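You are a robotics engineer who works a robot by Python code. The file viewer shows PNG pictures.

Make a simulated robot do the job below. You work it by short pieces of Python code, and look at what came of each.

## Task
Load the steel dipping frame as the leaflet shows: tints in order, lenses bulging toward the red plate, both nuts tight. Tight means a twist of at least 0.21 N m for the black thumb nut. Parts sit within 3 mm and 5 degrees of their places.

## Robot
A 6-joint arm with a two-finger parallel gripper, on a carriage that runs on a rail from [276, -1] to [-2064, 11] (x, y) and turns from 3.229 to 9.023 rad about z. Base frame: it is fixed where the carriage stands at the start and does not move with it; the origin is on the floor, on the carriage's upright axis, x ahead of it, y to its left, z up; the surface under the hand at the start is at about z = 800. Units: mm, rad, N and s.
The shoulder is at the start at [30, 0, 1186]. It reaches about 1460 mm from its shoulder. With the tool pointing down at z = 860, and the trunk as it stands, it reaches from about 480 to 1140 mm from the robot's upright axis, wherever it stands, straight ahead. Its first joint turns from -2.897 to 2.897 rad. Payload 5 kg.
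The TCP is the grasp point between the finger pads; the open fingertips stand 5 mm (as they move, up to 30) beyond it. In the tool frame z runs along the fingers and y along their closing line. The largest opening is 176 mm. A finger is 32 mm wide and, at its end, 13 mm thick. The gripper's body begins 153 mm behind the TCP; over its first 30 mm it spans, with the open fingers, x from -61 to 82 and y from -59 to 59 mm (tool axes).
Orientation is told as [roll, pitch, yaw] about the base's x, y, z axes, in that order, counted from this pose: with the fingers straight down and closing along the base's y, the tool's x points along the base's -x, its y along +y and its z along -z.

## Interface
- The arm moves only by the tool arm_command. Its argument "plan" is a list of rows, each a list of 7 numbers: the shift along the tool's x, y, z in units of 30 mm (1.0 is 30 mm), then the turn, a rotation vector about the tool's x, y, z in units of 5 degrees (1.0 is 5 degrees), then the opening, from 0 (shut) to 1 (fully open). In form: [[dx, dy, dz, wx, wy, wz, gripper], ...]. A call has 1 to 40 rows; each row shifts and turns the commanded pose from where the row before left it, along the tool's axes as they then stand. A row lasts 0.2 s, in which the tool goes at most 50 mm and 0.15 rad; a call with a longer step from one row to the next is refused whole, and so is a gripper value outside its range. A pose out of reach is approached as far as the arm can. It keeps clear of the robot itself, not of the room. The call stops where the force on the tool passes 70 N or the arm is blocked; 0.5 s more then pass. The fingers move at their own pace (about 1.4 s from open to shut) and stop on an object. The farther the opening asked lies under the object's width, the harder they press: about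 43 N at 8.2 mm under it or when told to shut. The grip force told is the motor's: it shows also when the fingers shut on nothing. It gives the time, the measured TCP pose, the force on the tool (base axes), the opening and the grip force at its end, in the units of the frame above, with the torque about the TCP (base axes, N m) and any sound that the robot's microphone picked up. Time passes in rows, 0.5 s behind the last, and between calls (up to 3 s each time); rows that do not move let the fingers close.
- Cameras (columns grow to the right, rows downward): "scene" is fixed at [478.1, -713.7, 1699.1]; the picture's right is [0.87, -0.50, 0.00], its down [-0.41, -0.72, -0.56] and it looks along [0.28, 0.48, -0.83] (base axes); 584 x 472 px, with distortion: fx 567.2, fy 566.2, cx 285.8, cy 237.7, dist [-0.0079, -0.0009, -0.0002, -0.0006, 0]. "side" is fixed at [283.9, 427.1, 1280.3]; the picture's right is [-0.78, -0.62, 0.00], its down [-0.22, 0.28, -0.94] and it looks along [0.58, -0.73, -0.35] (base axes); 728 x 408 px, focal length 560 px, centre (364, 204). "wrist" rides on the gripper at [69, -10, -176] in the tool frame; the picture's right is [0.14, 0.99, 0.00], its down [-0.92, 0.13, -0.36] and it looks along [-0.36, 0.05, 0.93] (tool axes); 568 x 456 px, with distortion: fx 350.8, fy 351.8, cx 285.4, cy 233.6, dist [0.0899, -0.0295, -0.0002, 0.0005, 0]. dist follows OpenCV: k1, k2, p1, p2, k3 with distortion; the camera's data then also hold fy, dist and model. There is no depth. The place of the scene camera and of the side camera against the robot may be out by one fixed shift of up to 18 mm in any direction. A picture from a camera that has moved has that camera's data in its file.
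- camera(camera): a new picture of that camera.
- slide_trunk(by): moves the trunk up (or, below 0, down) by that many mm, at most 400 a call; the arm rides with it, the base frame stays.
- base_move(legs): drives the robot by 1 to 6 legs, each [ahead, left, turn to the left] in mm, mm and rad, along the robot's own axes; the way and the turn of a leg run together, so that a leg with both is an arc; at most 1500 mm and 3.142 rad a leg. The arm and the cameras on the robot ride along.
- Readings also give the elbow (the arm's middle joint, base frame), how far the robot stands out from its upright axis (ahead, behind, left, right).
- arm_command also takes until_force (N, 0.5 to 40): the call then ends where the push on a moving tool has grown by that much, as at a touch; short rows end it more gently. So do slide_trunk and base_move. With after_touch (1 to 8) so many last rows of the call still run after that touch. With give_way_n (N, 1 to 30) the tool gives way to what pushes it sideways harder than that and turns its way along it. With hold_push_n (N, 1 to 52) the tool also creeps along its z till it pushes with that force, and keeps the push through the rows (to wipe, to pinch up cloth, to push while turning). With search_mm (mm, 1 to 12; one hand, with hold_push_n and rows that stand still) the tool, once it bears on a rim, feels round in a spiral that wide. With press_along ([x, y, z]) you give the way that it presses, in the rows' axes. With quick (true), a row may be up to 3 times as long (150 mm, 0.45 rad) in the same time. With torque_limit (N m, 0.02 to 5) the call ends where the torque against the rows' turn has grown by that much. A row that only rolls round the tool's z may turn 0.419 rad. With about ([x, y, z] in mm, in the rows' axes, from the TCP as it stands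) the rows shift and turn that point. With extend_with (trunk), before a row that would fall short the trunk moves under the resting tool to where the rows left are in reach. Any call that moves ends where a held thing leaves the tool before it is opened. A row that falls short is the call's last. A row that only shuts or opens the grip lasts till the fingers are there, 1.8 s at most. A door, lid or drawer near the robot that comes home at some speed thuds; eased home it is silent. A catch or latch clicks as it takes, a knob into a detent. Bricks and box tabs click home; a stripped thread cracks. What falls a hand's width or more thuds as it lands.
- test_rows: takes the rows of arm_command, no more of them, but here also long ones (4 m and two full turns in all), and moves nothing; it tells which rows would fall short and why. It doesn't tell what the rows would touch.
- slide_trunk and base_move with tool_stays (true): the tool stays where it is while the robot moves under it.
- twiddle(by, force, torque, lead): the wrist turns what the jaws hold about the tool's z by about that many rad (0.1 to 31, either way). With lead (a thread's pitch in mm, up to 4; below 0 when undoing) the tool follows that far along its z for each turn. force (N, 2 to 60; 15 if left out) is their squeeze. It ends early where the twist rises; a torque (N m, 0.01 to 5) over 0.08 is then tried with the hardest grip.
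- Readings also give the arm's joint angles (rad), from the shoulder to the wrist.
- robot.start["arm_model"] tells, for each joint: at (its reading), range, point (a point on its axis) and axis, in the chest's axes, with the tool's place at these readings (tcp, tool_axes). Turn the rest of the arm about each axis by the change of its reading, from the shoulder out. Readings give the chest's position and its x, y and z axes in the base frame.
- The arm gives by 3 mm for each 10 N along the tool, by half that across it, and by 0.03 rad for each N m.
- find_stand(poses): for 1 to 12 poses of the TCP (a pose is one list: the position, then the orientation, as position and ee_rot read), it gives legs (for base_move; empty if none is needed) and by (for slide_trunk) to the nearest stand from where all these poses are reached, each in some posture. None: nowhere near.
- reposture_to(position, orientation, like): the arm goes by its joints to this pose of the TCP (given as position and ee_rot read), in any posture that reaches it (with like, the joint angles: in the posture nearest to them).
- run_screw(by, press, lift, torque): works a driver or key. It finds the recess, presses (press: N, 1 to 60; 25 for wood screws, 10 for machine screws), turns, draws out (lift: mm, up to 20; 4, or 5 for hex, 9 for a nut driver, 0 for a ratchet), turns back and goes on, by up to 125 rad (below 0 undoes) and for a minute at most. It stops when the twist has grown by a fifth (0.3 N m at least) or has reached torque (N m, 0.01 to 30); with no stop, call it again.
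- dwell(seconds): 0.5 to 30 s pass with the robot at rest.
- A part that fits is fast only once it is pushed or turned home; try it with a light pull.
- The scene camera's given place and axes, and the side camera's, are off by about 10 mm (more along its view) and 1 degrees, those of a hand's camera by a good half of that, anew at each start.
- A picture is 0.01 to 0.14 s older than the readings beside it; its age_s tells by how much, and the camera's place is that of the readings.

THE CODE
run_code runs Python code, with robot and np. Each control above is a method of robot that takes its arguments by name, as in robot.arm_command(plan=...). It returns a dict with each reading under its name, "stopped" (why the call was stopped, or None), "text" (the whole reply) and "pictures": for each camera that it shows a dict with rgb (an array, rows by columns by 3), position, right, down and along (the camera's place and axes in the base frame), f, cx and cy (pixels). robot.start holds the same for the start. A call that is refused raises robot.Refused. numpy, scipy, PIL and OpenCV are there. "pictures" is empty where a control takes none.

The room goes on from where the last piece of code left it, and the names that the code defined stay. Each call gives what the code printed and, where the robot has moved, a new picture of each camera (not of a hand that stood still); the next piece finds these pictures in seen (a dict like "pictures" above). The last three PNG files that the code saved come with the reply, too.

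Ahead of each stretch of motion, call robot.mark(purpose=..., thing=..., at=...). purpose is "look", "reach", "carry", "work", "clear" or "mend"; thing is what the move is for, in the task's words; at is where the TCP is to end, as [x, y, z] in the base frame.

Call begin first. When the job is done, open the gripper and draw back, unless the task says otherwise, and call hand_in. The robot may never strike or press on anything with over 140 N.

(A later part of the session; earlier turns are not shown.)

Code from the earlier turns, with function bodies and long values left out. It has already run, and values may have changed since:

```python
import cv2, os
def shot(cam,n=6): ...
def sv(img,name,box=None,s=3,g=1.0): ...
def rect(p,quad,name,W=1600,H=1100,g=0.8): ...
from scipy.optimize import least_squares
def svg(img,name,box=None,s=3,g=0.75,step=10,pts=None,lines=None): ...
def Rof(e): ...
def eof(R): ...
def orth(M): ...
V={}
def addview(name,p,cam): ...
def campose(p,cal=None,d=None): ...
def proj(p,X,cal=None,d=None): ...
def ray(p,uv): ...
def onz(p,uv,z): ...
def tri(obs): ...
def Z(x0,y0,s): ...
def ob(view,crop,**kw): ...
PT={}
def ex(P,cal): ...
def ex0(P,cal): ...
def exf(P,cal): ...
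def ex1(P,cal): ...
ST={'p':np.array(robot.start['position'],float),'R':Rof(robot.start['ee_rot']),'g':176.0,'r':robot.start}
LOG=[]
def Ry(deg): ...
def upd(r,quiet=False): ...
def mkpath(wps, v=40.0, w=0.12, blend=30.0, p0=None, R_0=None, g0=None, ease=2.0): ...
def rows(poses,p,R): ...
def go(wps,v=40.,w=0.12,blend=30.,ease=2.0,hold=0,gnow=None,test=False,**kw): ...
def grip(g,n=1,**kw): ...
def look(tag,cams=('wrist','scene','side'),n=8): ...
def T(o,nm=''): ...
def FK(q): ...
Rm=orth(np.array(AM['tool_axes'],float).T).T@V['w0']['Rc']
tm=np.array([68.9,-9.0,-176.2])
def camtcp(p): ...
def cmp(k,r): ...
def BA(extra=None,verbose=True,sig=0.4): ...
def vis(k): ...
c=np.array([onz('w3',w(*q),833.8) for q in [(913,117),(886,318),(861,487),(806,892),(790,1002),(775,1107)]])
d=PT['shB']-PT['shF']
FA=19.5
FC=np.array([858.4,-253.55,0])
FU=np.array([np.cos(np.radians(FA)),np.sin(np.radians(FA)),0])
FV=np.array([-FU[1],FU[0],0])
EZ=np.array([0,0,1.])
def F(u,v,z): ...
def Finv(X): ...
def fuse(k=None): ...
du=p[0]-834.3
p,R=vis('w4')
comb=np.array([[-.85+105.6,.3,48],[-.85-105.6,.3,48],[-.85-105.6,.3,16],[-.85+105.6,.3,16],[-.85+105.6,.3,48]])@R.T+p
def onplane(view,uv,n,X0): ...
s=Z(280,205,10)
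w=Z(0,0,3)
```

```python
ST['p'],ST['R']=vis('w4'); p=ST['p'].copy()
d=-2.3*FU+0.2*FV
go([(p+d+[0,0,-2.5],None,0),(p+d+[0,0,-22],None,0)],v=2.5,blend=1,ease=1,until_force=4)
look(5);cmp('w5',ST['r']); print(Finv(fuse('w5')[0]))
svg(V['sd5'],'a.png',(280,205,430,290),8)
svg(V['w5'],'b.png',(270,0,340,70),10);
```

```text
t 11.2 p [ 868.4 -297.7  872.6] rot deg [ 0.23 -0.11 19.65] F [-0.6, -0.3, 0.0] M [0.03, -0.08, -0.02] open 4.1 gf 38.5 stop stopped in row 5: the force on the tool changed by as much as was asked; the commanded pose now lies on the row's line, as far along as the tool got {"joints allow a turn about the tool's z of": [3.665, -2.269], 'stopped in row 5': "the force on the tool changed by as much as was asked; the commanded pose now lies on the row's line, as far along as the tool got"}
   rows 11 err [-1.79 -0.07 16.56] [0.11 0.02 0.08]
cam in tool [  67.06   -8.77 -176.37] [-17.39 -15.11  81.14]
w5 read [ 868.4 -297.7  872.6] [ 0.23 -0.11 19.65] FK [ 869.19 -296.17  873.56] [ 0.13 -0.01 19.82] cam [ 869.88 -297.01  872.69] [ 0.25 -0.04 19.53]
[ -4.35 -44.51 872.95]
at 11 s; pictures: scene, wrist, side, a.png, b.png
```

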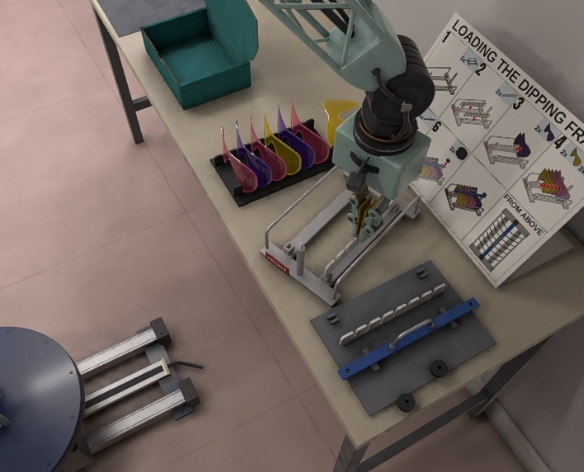

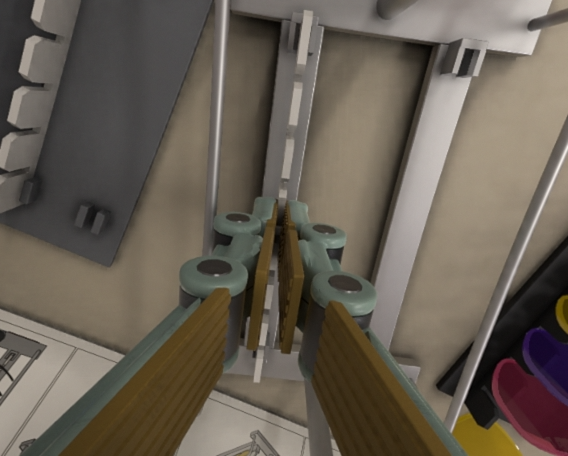

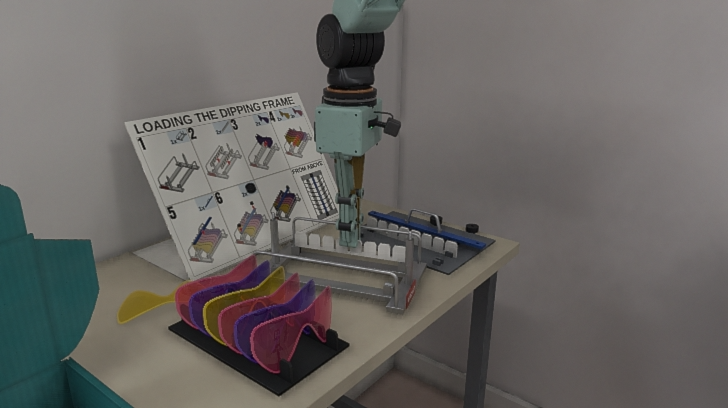

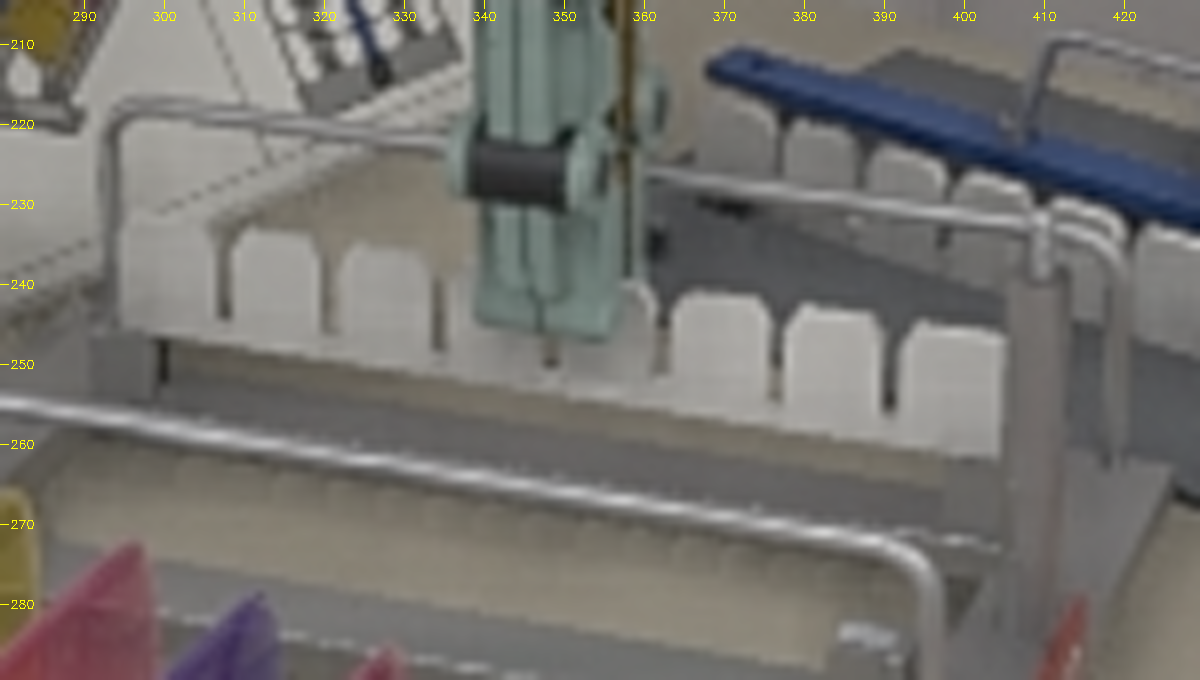

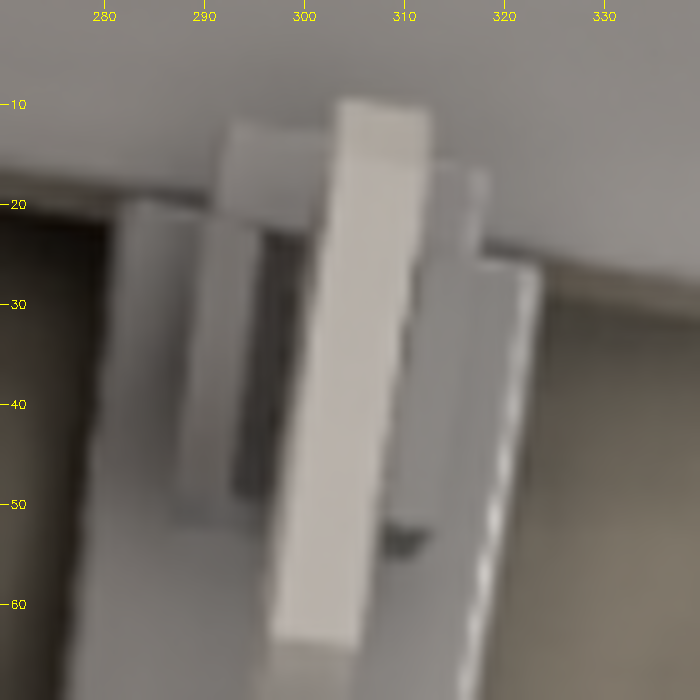

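```python
from scipy.ndimage import map_coordinates, gaussian_filter
FP=dict(vc=45.25,hw=11.1,z=809.7,ui=112.1,uo=139.9,vw=85.5,zs=825.2,us=112.7,sw=6.9)
def frame_edges(P=None):
    P=P or FP; E=[]; z=P['z']
    for s in (1,-1):
        for e in (1,-1):
            v=s*P['vc']+e*P['hw']; E.append((F(-94,v,z),F(94,v,z),e*FV))
        for v0,v1 in ((-P['vw']+2,-60),(-32,-10),(10,32),(60,P['vw']-2)):
            E.append((F(s*P['ui'],v0,z),F(s*P['ui'],v1,z),-s*FU))
        E.append((F(s*P['uo'],-P['vw']+2,z),F(s*P['uo'],P['vw']-2 if s>0 else 8,z),s*FU))
        for e in (1,-1):
            E.append((F(s*(P['ui']+2),e*P['vw'],z),F(s*(P['uo']-2),e*P['vw'],z),e*FV))
    return E
def other_edges():
    E=[]; K3=PT['K2']+PT['K4']-PT['K1']
    for q in ([PT[k] for k in ('T1','T2','T3','T4')],[PT['K1'],PT['K4'],K3,PT['K2']]):
        c=np.mean(q,0)
        for i in range(4):
            a,b=q[i],q[(i+1)%4]; n=(a+b)/2-c; E.append((a+(b-a)*.02,b+(a-b)*.02,n/np.linalg.norm(n)))
    return E
def fmask(p):
    if 'mask' in p: return p['mask']
    m=np.zeros(p['rgb'].shape[:2],np.uint8); o=p['open']/2; tip=30-25*(max(p['open']-30,0)/146)**2.2
    Rc,t=campose(p,np.zeros(6)); R=Rc@Rm.T; tcp=t-R@tm
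    for s in (1,-1):
        for (xa,y0,y1,z0),(xb,y2,y3,z1) in (((17,o-1,o+15,tip+1),(18,o-1,o+19,tip-35)),((21,o-1,o+28,tip-32),(21,o-1,o+28,tip-58)),((18,o-1,o+22,tip-55),(18,o-1,o+22,tip-90)),((22,o-1,o+29,tip-84),(22,o-1,o+29,tip-112)),((18,o-1,o+24,tip-100),(18,15,50,-150))):
            c=np.array([[sx*x,s*y,z] for x,ys,z in ((xa,(y0,y1),z0),(xb,(y2,y3),z1)) for y in ys for sx in (1,-1)])
            q=np.clip(proj(p,c@R.T+tcp),-2000,2000).astype(np.int32); cv2.fillConvexPoly(m,cv2.convexHull(q),1)
    p['mask']=cv2.dilate(m,np.ones((7,7),np.uint8)); return p['mask']
def edge_meas(p,E,rng=3.0,thr=4.0,colmask=True):
    g=p.setdefault('gray',gaussian_filter(p['rgbf'].mean(2),0.5)); m=fmask(p).copy(); H,W=g.shape; out=[]
    if colmask:
        hsv=cv2.cvtColor(p['rgb'],cv2.COLOR_RGB2HSV); m|=cv2.dilate(((hsv[...,1]>105)&(hsv[...,2]>50)).astype(np.uint8),np.ones((5,5),np.uint8))
    cam=campose(p)[1]; ts=np.arange(-rng-1,rng+1.01,.25)
    for j,(a,b,nout) in enumerate(E):
        n=max(int(np.linalg.norm(b-a)/4),2)
        for f in np.linspace(0,1,n):
            X=a+(b-a)*f; q=proj(p,X)
            if not(6<q[0]<W-7 and 6<q[1]<H-7) or m[int(q[1]),int(q[0])]: continue
            d=proj(p,X+(b-a)*1e-3)-q; d/=np.linalg.norm(d); nn=np.array([-d[1],d[0]])
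            if nout is not None and (cam-X)@nout>0:
                sep=abs((proj(p,np.r_[X[:2],799.5])-q)@nn)
                if 0.6<sep<3.5: continue
            pr=np.mean([map_coordinates(g,[(q+k*d)[1]+ts*nn[1],(q+k*d)[0]+ts*nn[0]],order=1) for k in (-1,0,1)],0)
            gr=np.abs(pr[6:]-pr[:-6]); tt=ts[3:-3]; i=np.argmax(gr*np.exp(-(tt/(rng*1.2))**2))
            while 0<i<len(gr)-1 and max(gr[i-1],gr[i+1])>gr[i]: i+=1 if gr[i+1]>gr[i-1] else -1
            if gr[i]<thr or i<3 or i>len(gr)-4: continue
            wv=np.maximum(gr[i-3:i+4]-gr[i]*.6,0); out.append((j,f,q+nn*(wv@tt[i-3:i+4]/wv.sum()),nn))
    return out
def rob(e): return e*np.sqrt(np.log1p(e*e/2+1e-12)/(e*e/2+1e-12))
def locate(k,E=None,show=None):
    p=V[k]; E=E or frame_edges()+other_edges()
    for rng in (3.5,2,1.5):
        M=edge_meas(p,E,rng); X=np.array([E[j][0]+(E[j][1]-E[j][0])*f for j,f,_,_ in M]); Q=np.array([m[2] for m in M]); N=np.array([m[3] for m in M])
        sc=np.array([.7,.7,.5,.001,.001,.001])
        s=least_squares(lambda y:np.r_[rob(((proj(p,X,None,y*sc)-Q)*N).sum(1)/.4)*.5,y],p['d']/sc); p['d']=s.x*sc
    e=((proj(p,X)-Q)*N).sum(1); a,A=vis(k)
    print('locate',k,len(M),'med %.2f'%np.median(abs(e)),'d',p['d'][:3],np.degrees(p['d'][3:]),'tcp',a,'frame',Finv(a),np.degrees(eof(A)))
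    if show: svg(p,show,None,3,step=0,pts=Q,lines=[proj(p,np.linspace(a_,b_,12)) for a_,b_,_ in E])
    return a,A
for k in ('w1','w2','w3','w4'):
    d0=V[k]['d'].copy(); print(vis(k)[0]); E=frame_edges()+other_edges(); M=edge_meas(V[k],E,2.5)
    res={}
    for j,f,q,nn in M:
        X=E[j][0]+(E[j][1]-E[j][0])*f; res.setdefault(j,[]).append((onz(k,q,X[2])-X)@E[j][2])
    print({j:round(float(np.median(v)),1) for j,v in res.items() if len(v)>2})
    locate(k); V[k]['d']=d0
locate('w5',show='a.png');
```

```text
[ 834.16 -420.62  946.17]
{0: -0.4, 1: 1.1, 4: 0.7, 5: 0.6, 6: -1.0, 7: -0.5, 9: 0.6, 11: 0.1, 12: 0.1, 13: 0.2, 14: 0.1, 15: -0.2, 18: -0.4, 19: 0.5, 20: 0.6, 21: 0.6}
locate w1 283 med 0.45 d [-0.04 -0.22 -0.33] [-0.03  0.12 -0.03] tcp [ 834.12 -420.48  946.08] frame [ -78.61 -149.25  946.08] [0.41 0.01 0.12]
[ 836.06 -424.97  868.37]
{4: 1.5, 6: -2.0, 9: 0.4, 10: 0.0, 11: -0.1, 12: -0.2, 15: -0.2, 17: 0.6, 18: -0.4, 19: 0.2, 20: 0.4}
locate w2 178 med 0.27 d [ 0.9  -0.44  0.09] [ 0.01 -0.02  0.05] tcp [ 835.78 -424.76  867.66] frame [ -78.47 -153.84  867.66] [-0.07 -0.1   0.09]
[ 832.62 -425.93  849.97]
{9: 0.6, 10: -0.4, 11: 0.0, 12: -0.0, 17: 0.5, 18: -0.4, 20: 0.4}
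locate w3 157 med 0.14 d [0.54 0.02 1.1 ] [ 0.02 -0.03  0.06] tcp [ 832.65 -425.86  849.25] frame [ -81.79 -153.83  849.25] [-0.5  -0.04  0.07]
[ 872.43 -297.05  878.04]
{0: -0.1, 1: 0.9, 9: 0.9, 10: 0.8, 11: -0.2, 12: -0.1, 13: -0.1, 14: -0.0, 16: -0.1, 19: 0.8, 23: 1.3}
locate w4 156 med 0.24 d [ 0.17 -0.54  1.09] [ 0.02 -0.02 -0.  ] tcp [ 872.2  -296.47  877.12] frame [ -1.32 -45.06 877.12] [ 0.15 -0.08 19.62]
locate w5 149 med 0.28 d [ 0.46 -0.83 -0.07] [ 0.02 -0.03 -0.07] tcp [ 868.94 -297.1   872.43] frame [ -4.6  -44.57 872.43] [ 0.19 -0.02 19.58]
at 11 s; pictures: a.png
```

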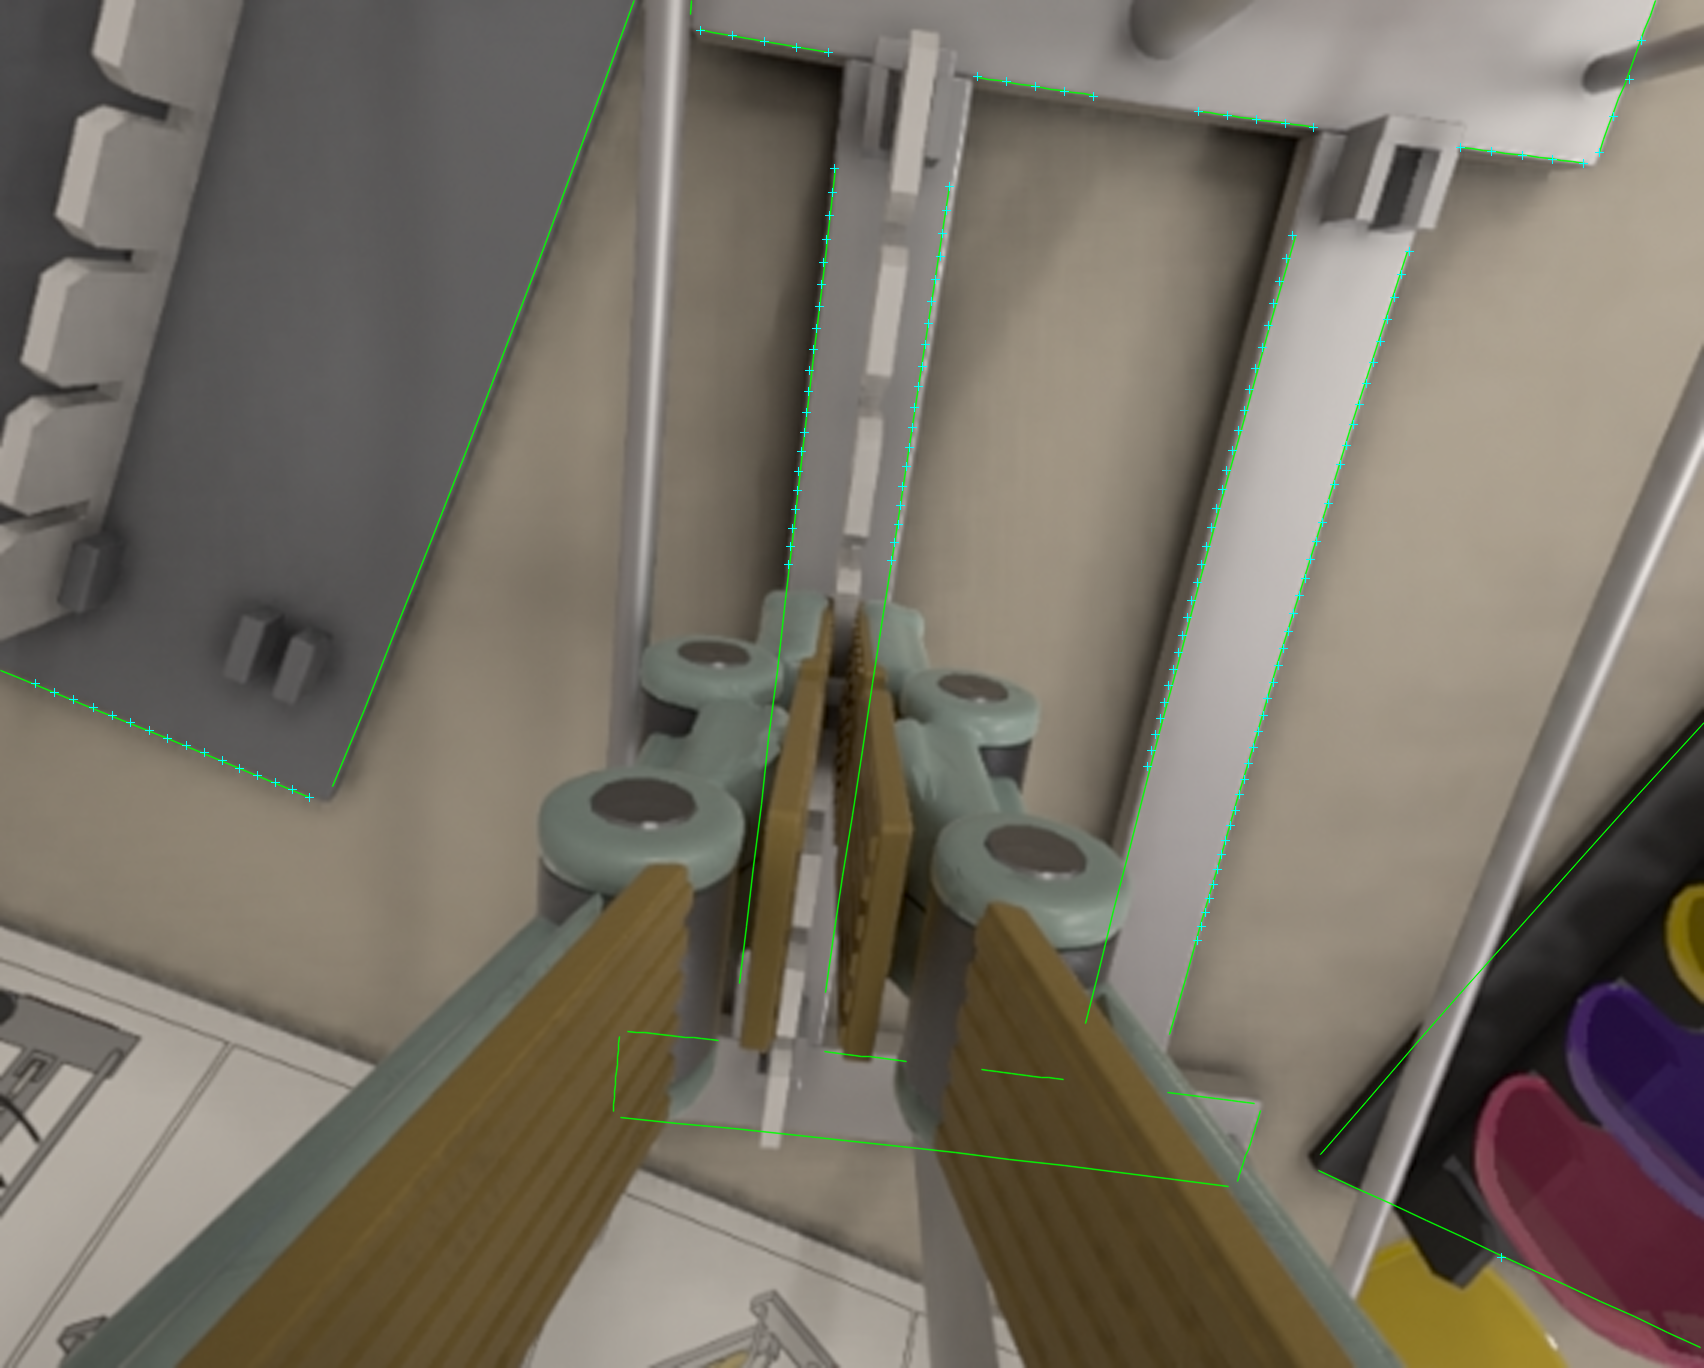

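```python
FP['hw']=11.6
ST['p'],ST['R']=vis('w5'); p=ST['p'].copy()
d=1.1*FU-0.5*FV
go([(p+d+[0,0,0.3],None,0),(p+d+[0,0,-17],None,0)],v=2.5,blend=.3,ease=2,until_force=5)
look(6); locate('w6')
svg(V['sd6'],'a.png',(280,205,430,290),8)
svg(V['w6'],'b.png',(270,0,340,70),10);
```

```text
t 13.9 p [ 870.6 -297.4  856.6] rot deg [ 0.23 -0.23 19.54] F [0.3, 0.2, -0.4] M [-0.02, -0.01, -0.01] open 4.1 gf 38.3 stop stopped in row 10: the force on the tool changed by as much as was asked; the commanded pose now lies on the row's line, as far along as the tool got {"joints allow a turn about the tool's z of": [3.665, -2.269], 'stopped in row 10': "the force on the tool changed by as much as was asked; the commanded pose now lies on the row's line, as far along as the tool got"}
   rows 10 err [ 0.46 -0.2   1.17] [ 0.1  -0.18 -0.05]
cam in tool [  67.24   -9.56 -177.31] [-17.34 -15.11  80.94]
locate w6 121 med 0.20 d [ 0.43 -0.54  0.37] [0.   0.06 0.03] tcp [ 871.47 -297.16  857.05] frame [ -2.24 -45.47 857.05] [ 0.25 -0.12 19.6 ]
at 14 s; pictures: scene, wrist, side, a.png, b.png
```

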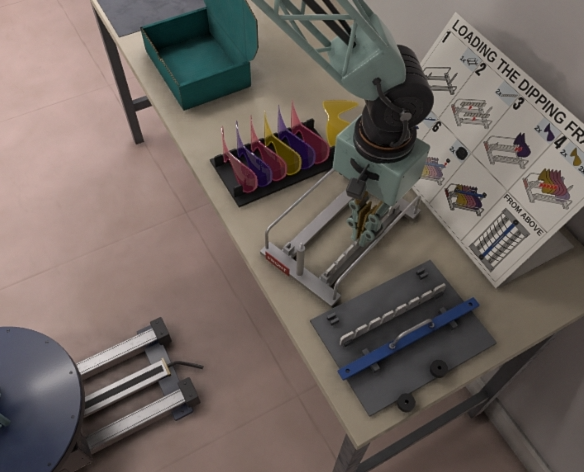

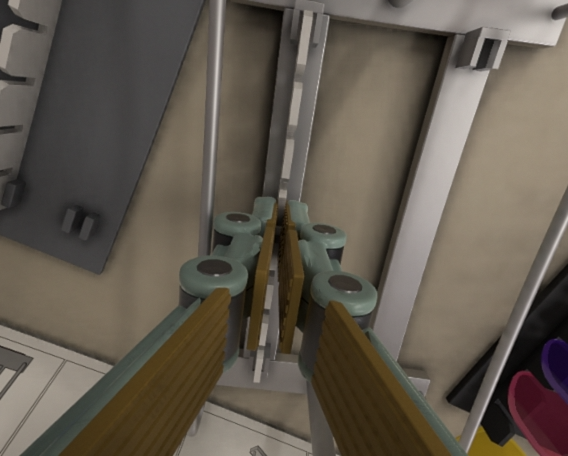

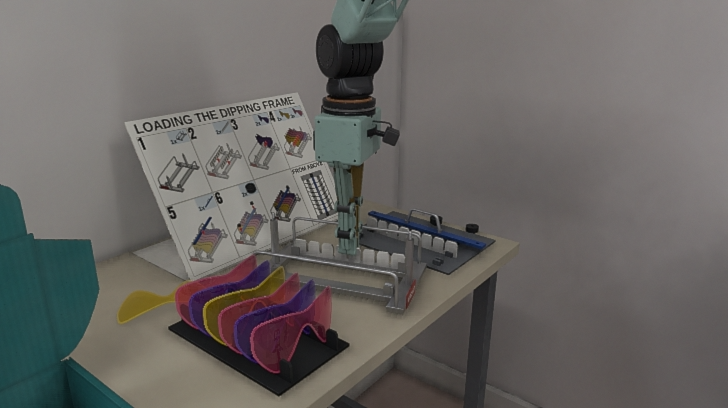

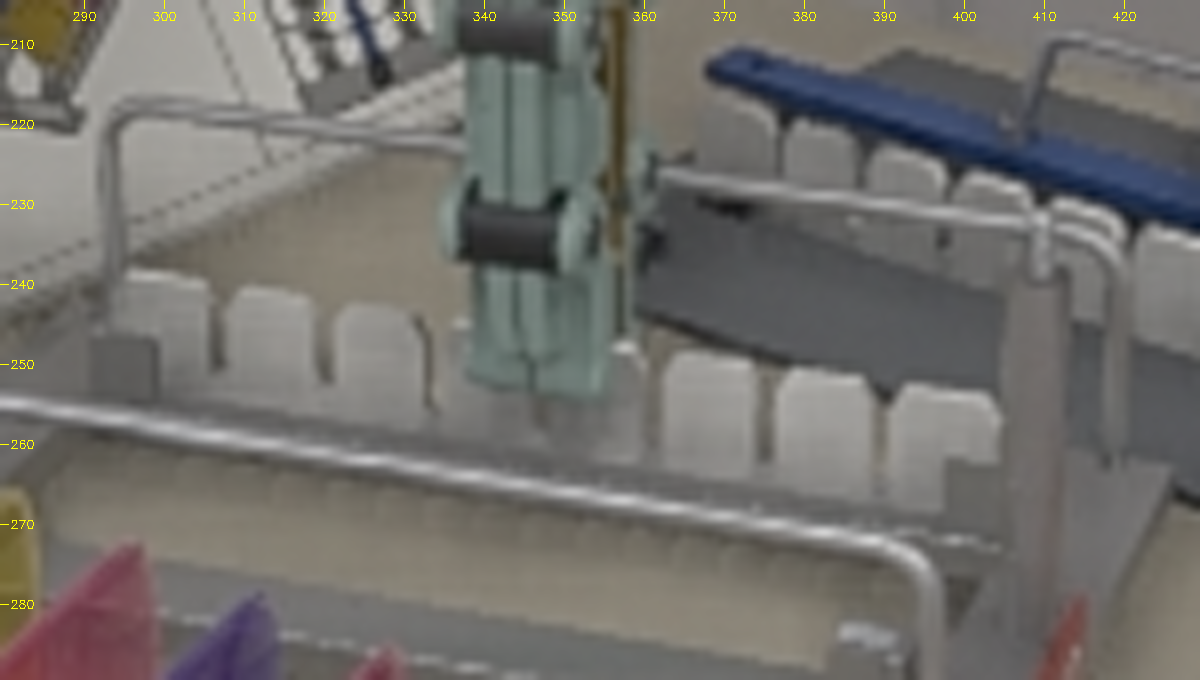

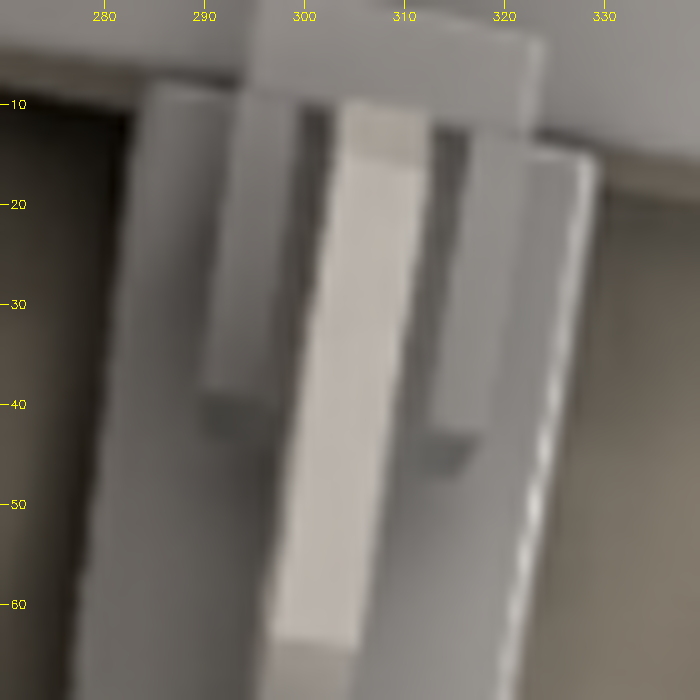

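```python
def upd(r,quiet=False):
    ST['r']=r; LOG.append({k:v for k,v in r.items() if k!='pictures'}); fuse()
    if not quiet: print('t',r['time'],'p',ST['p'],'rot',np.degrees(r['ee_rot']),'F',r['contact_force'],'M',r['moment'],'open',r['opening'],'gf',r['grip_force'],'stop:',(r['stopped'] or '')[:70],{k:v for k,v in r.items() if k not in robot.start and k!='pictures' and not k.startswith(('stopped','joints allow'))})
    return r
def release(g,wps,n=2,**kw):
    v=kw.pop('v',35); bl=kw.pop('blend',20); w=kw.pop('w',.13)
    poses,p,R=mkpath(wps,v,w,bl,g0=g)
    poses=[(p,R,g)]*n+poses; pl=rows(poses,p,R); assert len(pl)<=40,len(pl)
    r=robot.arm_command(plan=pl,**kw); ST['g']=poses[-1][2]; upd(r); print('   rows',len(pl),'err',ST['p']-poses[-1][0]); return r
ST['p'],ST['R']=vis('w6'); p=ST['p'].copy()
robot.mark(purpose='clear',thing='first comb',at=list(p))
grip(13); ST['p'],ST['R']=vis('w6')
robot.mark(purpose='reach',thing='second comb',at=[839.3,-448.5,849])
go([(p+[0,0,62],None,13),([839.3,-448.5,919],Ry(-0.25),17),([839.3,-448.5,849],None,17)],v=30,blend=20)
look(7); locate('w7')
svg(V['w7'],'a.png',None,2,step=20);
```

```text
t 14.7 p [ 870.96 -296.76  857.34] rot [ 0.11 -0.23 19.54] F [-0.4, 1.2, -0.4] M [-0.03, 0.02, 0.05] open 12.9 gf 0.0 stop:  {'mean force': [-0.26, 0.69, 0.25]}
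t 17.6 p [ 839.26 -448.5   850.33] rot [ 0.   -0.11 -0.06] F [-0.8, 0.1, -0.1] M [-0.03, -0.1, 0.02] open 15.8 gf 0.2 stop:  {}
   rows 12 err [-0.04 -0.    1.33] [-0.04 -0.12  0.23]
cam in tool [  69.88   -9.74 -177.02] [-17.47 -15.18  81.18]
locate w7 139 med 0.22 d [0.17 0.33 1.18] [-0.05  0.07 -0.03] tcp [ 839.17 -448.8   850.25] frame [ -83.3  -177.63  850.25] [ 0.07 -0.18 -0.14]
at 18 s; pictures: scene, wrist, side, a.png
```

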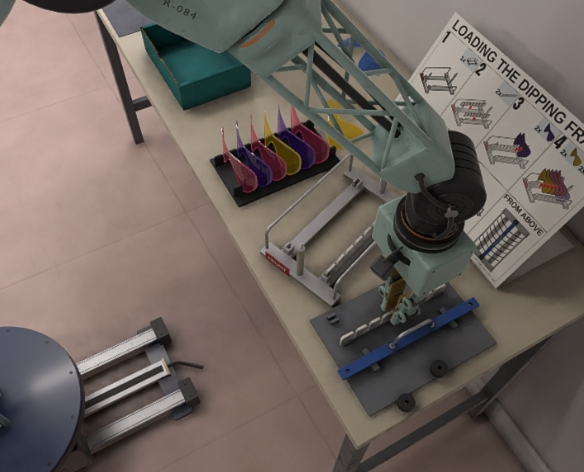

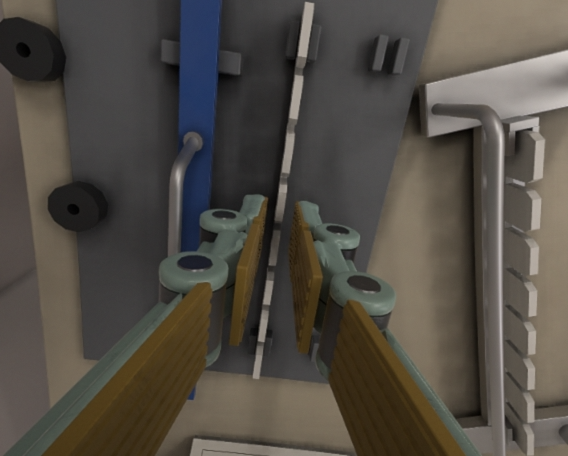

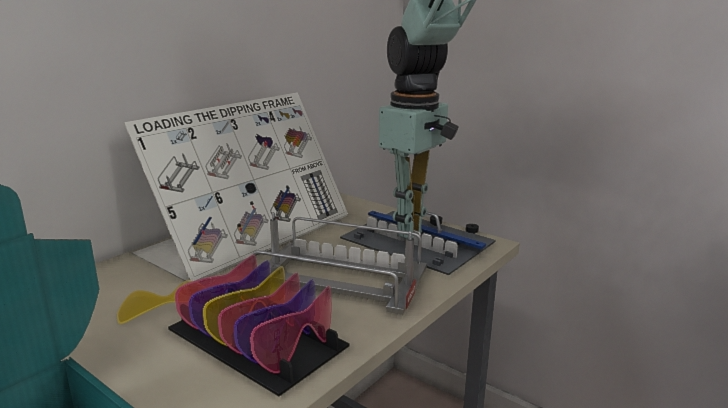

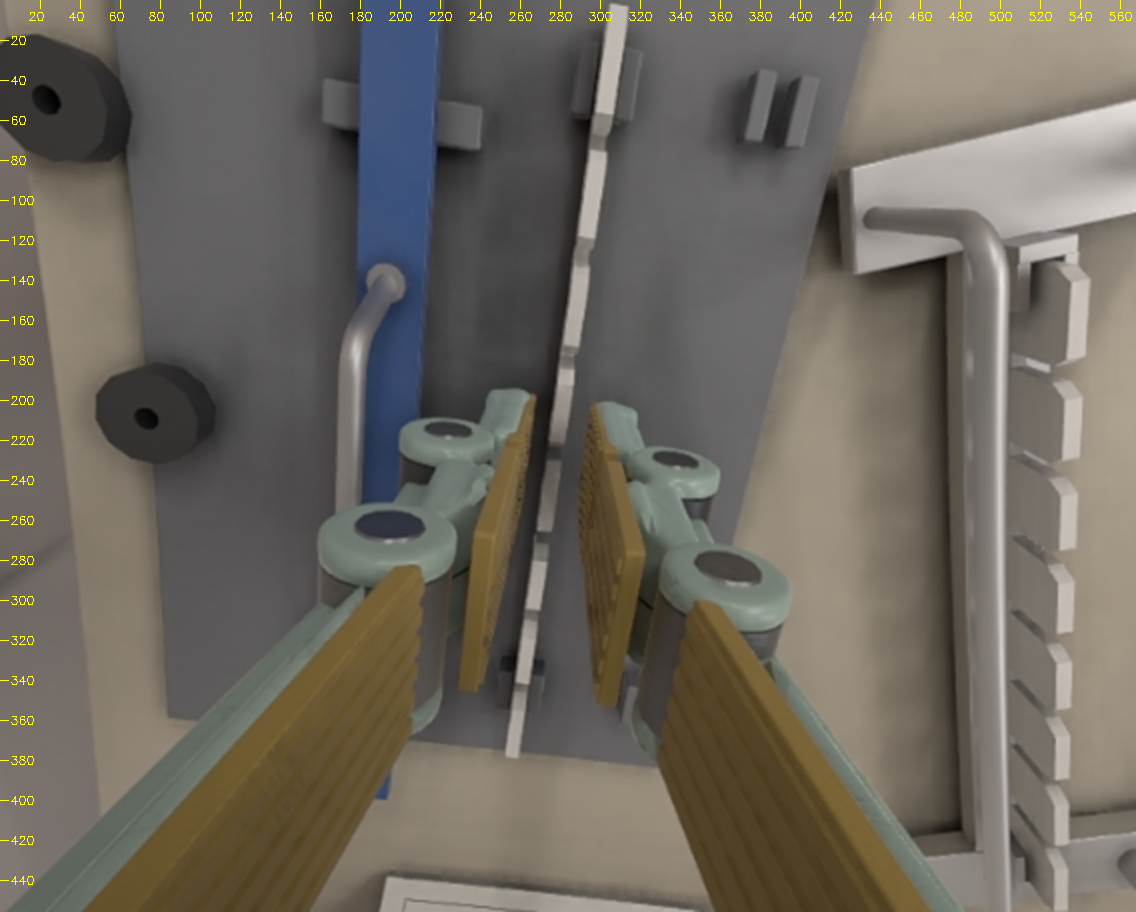

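```python
grip(0)
ST['p'],ST['R']=vis('w7'); p=ST['p'].copy()
assert 3<ST['r']['opening']<6
robot.mark(purpose='carry',thing='second comb',at=list(F(0,45.2,858)))
go([(p+[0,0,85],None,0),(F(0,-30,962),Ry(FA),0),(F(0,45,958),Ry(FA),0),(F(0,45,878),None,0)],v=34,blend=25)
look(8); locate('w8')
svg(V['sd8'],'a.png',(250,225,410,310),8)
svg(V['w8'],'b.png',(270,0,340,70),10);
```

```text
t 18.3 p [ 839.51 -448.65  850.33] rot [ 0.   -0.23 -0.06] F [-0.1, 0.0, 0.1] M [-0.04, -0.02, 0.0] open 3.8 gf 38.7 stop:  {'mean force': [-0.04, 0.35, -0.25]}
t 21.5 p [ 844.16 -210.09  876.05] rot [-0.11  0.17 19.42] F [0.2, -0.2, 0.2] M [0.01, 0.02, -0.02] open 3.8 gf 37.8 stop:  {}
   rows 14 err [ 0.78  1.04 -1.95] [-0.19  0.13 -0.05]
cam in tool [  67.78   -9.77 -175.31] [-17.47 -15.16  80.98]
locate w8 86 med 0.26 d [ 0.26  0.69 -1.36] [-0.01 -0.03  0.04] tcp [ 845.57 -210.12  876.71] frame [  2.4   45.22 876.71] [-0.13  0.16 19.43]
at 22 s; pictures: scene, wrist, side, a.png, b.png
```

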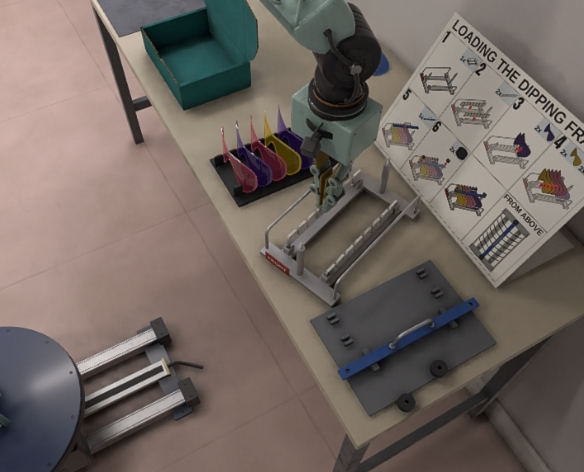

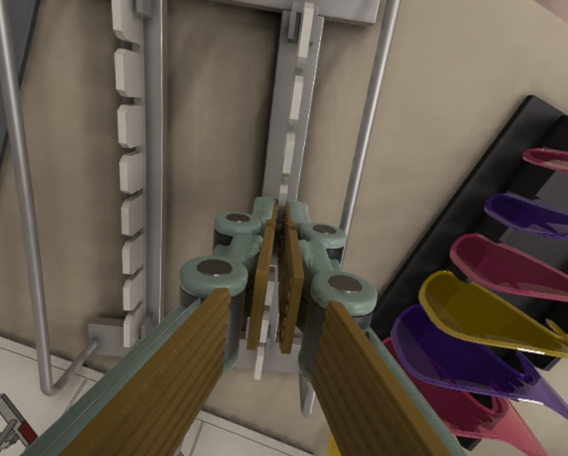

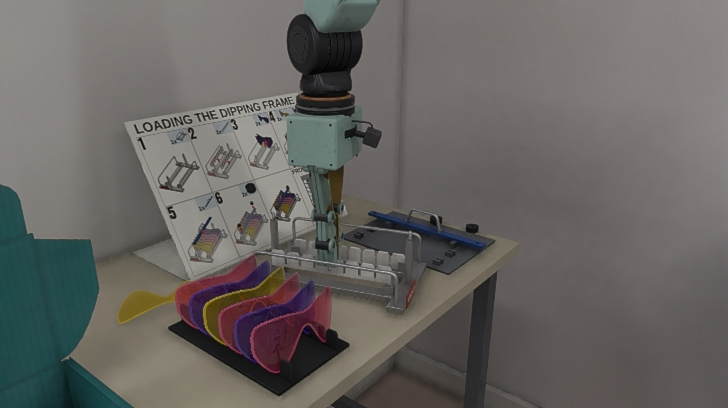

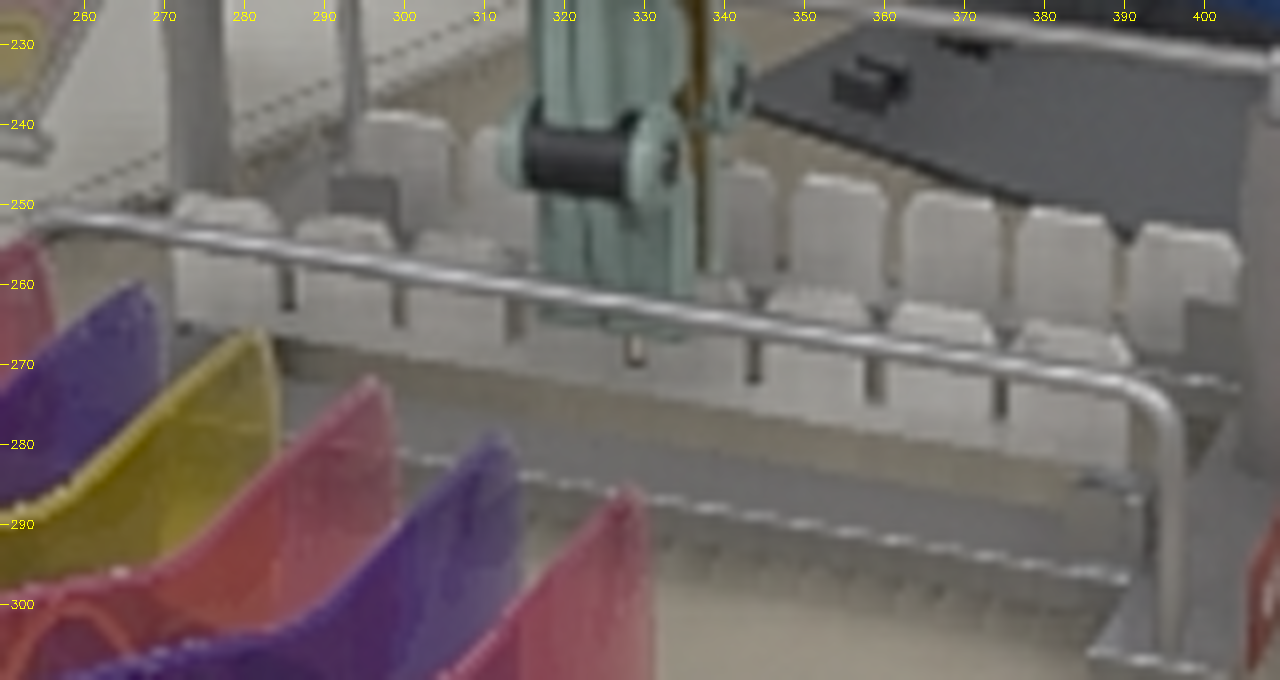

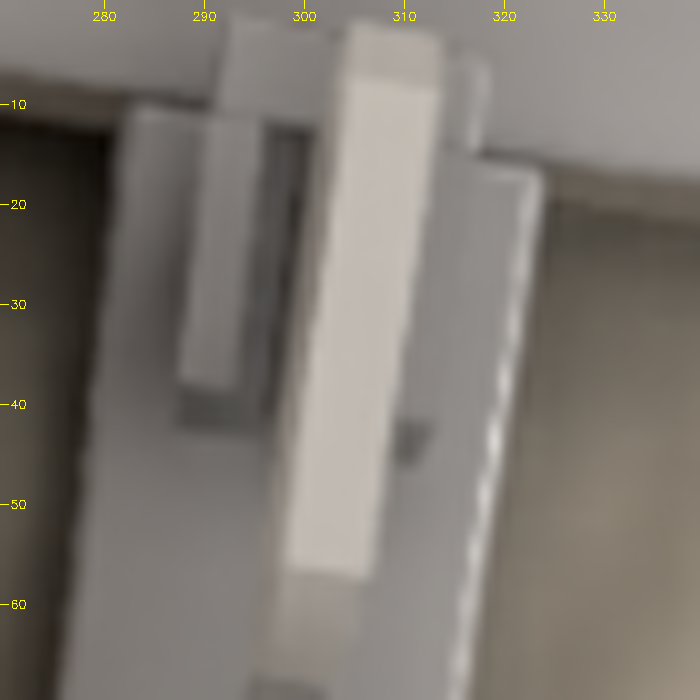

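```python
w=Z(270,0,10)
for k,qs in (('w5',[(385,104),(378,160),(315,642),(262,228),(422,250)]),('w6',[(385,104),(378,160),(315,642),(300,97),(472,128)]),('w8',[(397,26),(391,82),(328,573),(263,121),(432,145)])):
    p,R=vis(k); zt=p[2]-16.3
    print(k,[Finv(onz(k,w(*q),z)) for q,z in zip(qs,(zt-3,zt,zt,825.2,825.2))])
print(Finv(onz('w8',(257,378.5),876.7-16.6)),Finv(onz('w6',(256.5,382.5),857-16.1)))
s=Z(250,225,8)
for q,v in [((174,260),47.7),((287,295),45.2),((399,310),45.2),((515,325),45.2),((636,350),45.2),((753,365),45.2),((875,385),45.2),((1000,400),45.2),((1129,430),42.7)]:
    print(q,Finv(onplane('sd8',s(*q),FV,F(0,v,0))))
```

```text
w5 [array([-109.09,  -44.33,  853.13]), array([-106.44,  -44.4 ,  856.13]), array([-87.78, -44.22, 856.13]), array([-108.56,  -48.8 ,  825.2 ]), array([-108.75,  -40.42,  825.2 ])]
w6 [array([-106.66,  -45.27,  837.75]), array([-104.02,  -45.34,  840.75]), array([-85.38, -45.15, 840.75]), array([-108.86,  -48.87,  825.2 ]), array([-108.77,  -40.56,  825.2 ])]
w8 [array([-105.1 ,   45.69,  857.41]), array([-102.43,   45.67,  860.41]), array([-83.68,  45.86, 860.41]), array([-107.17,   40.37,  825.2 ]), array([-107.32,   49.32,  825.2 ])]
[104.9   45.34 860.1 ] [103.62 -44.91 840.9 ]
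(174, 260) [108.32  47.7  842.13]
(287, 295) [ 82.62  45.2  836.78]
(399, 310) [ 55.99  45.2  837.65]
(515, 325) [ 28.88  45.2  838.67]
(636, 350) [  1.11  45.2  837.49]
(753, 365) [-25.32  45.2  838.53]
(875, 385) [-52.42  45.2  838.58]
(1000, 400) [-79.69  45.2  839.9 ]
(1129, 430) [-106.75   42.7   836.53]
at 22 s; pictures: none, as the robot has not moved
```

```python
ST['p'],ST['R']=vis('w8'); p=ST['p'].copy()
d=-0.6*FU-0.5*FV
go([(p+d+[0,0,-2],None,0),(p+d+[0,0,-21.5],None,0)],v=3,blend=1,ease=2,until_force=5)
look(9); locate('w9')
svg(V['sd9'],'a.png',(250,225,410,310),6)
svg(V['w9'],'b.png',(270,0,340,70),6);
```

```text
t 24.3 p [ 843.4  -211.31  857.11] rot [-0.17  0.06 19.54] F [0.0, -0.1, 0.0] M [-0.01, -0.03, 0.03] open 3.8 gf 39.0 stop: stopped in row 10: the force on the tool changed by as much as was ask {}
   rows 10 err [-1.77 -0.51  1.91] [ 0.04 -0.15  0.19]
cam in tool [  68.84   -9.12 -176.36] [-17.64 -15.14  81.1 ]
locate w9 101 med 0.30 d [-0.75  0.42 -0.44] [-0.   -0.02  0.02] tcp [ 844.25 -211.54  857.98] frame [  0.69  44.32 857.98] [ 0.01 -0.09 19.51]
at 24 s; pictures: scene, wrist, side, a.png, b.png
```

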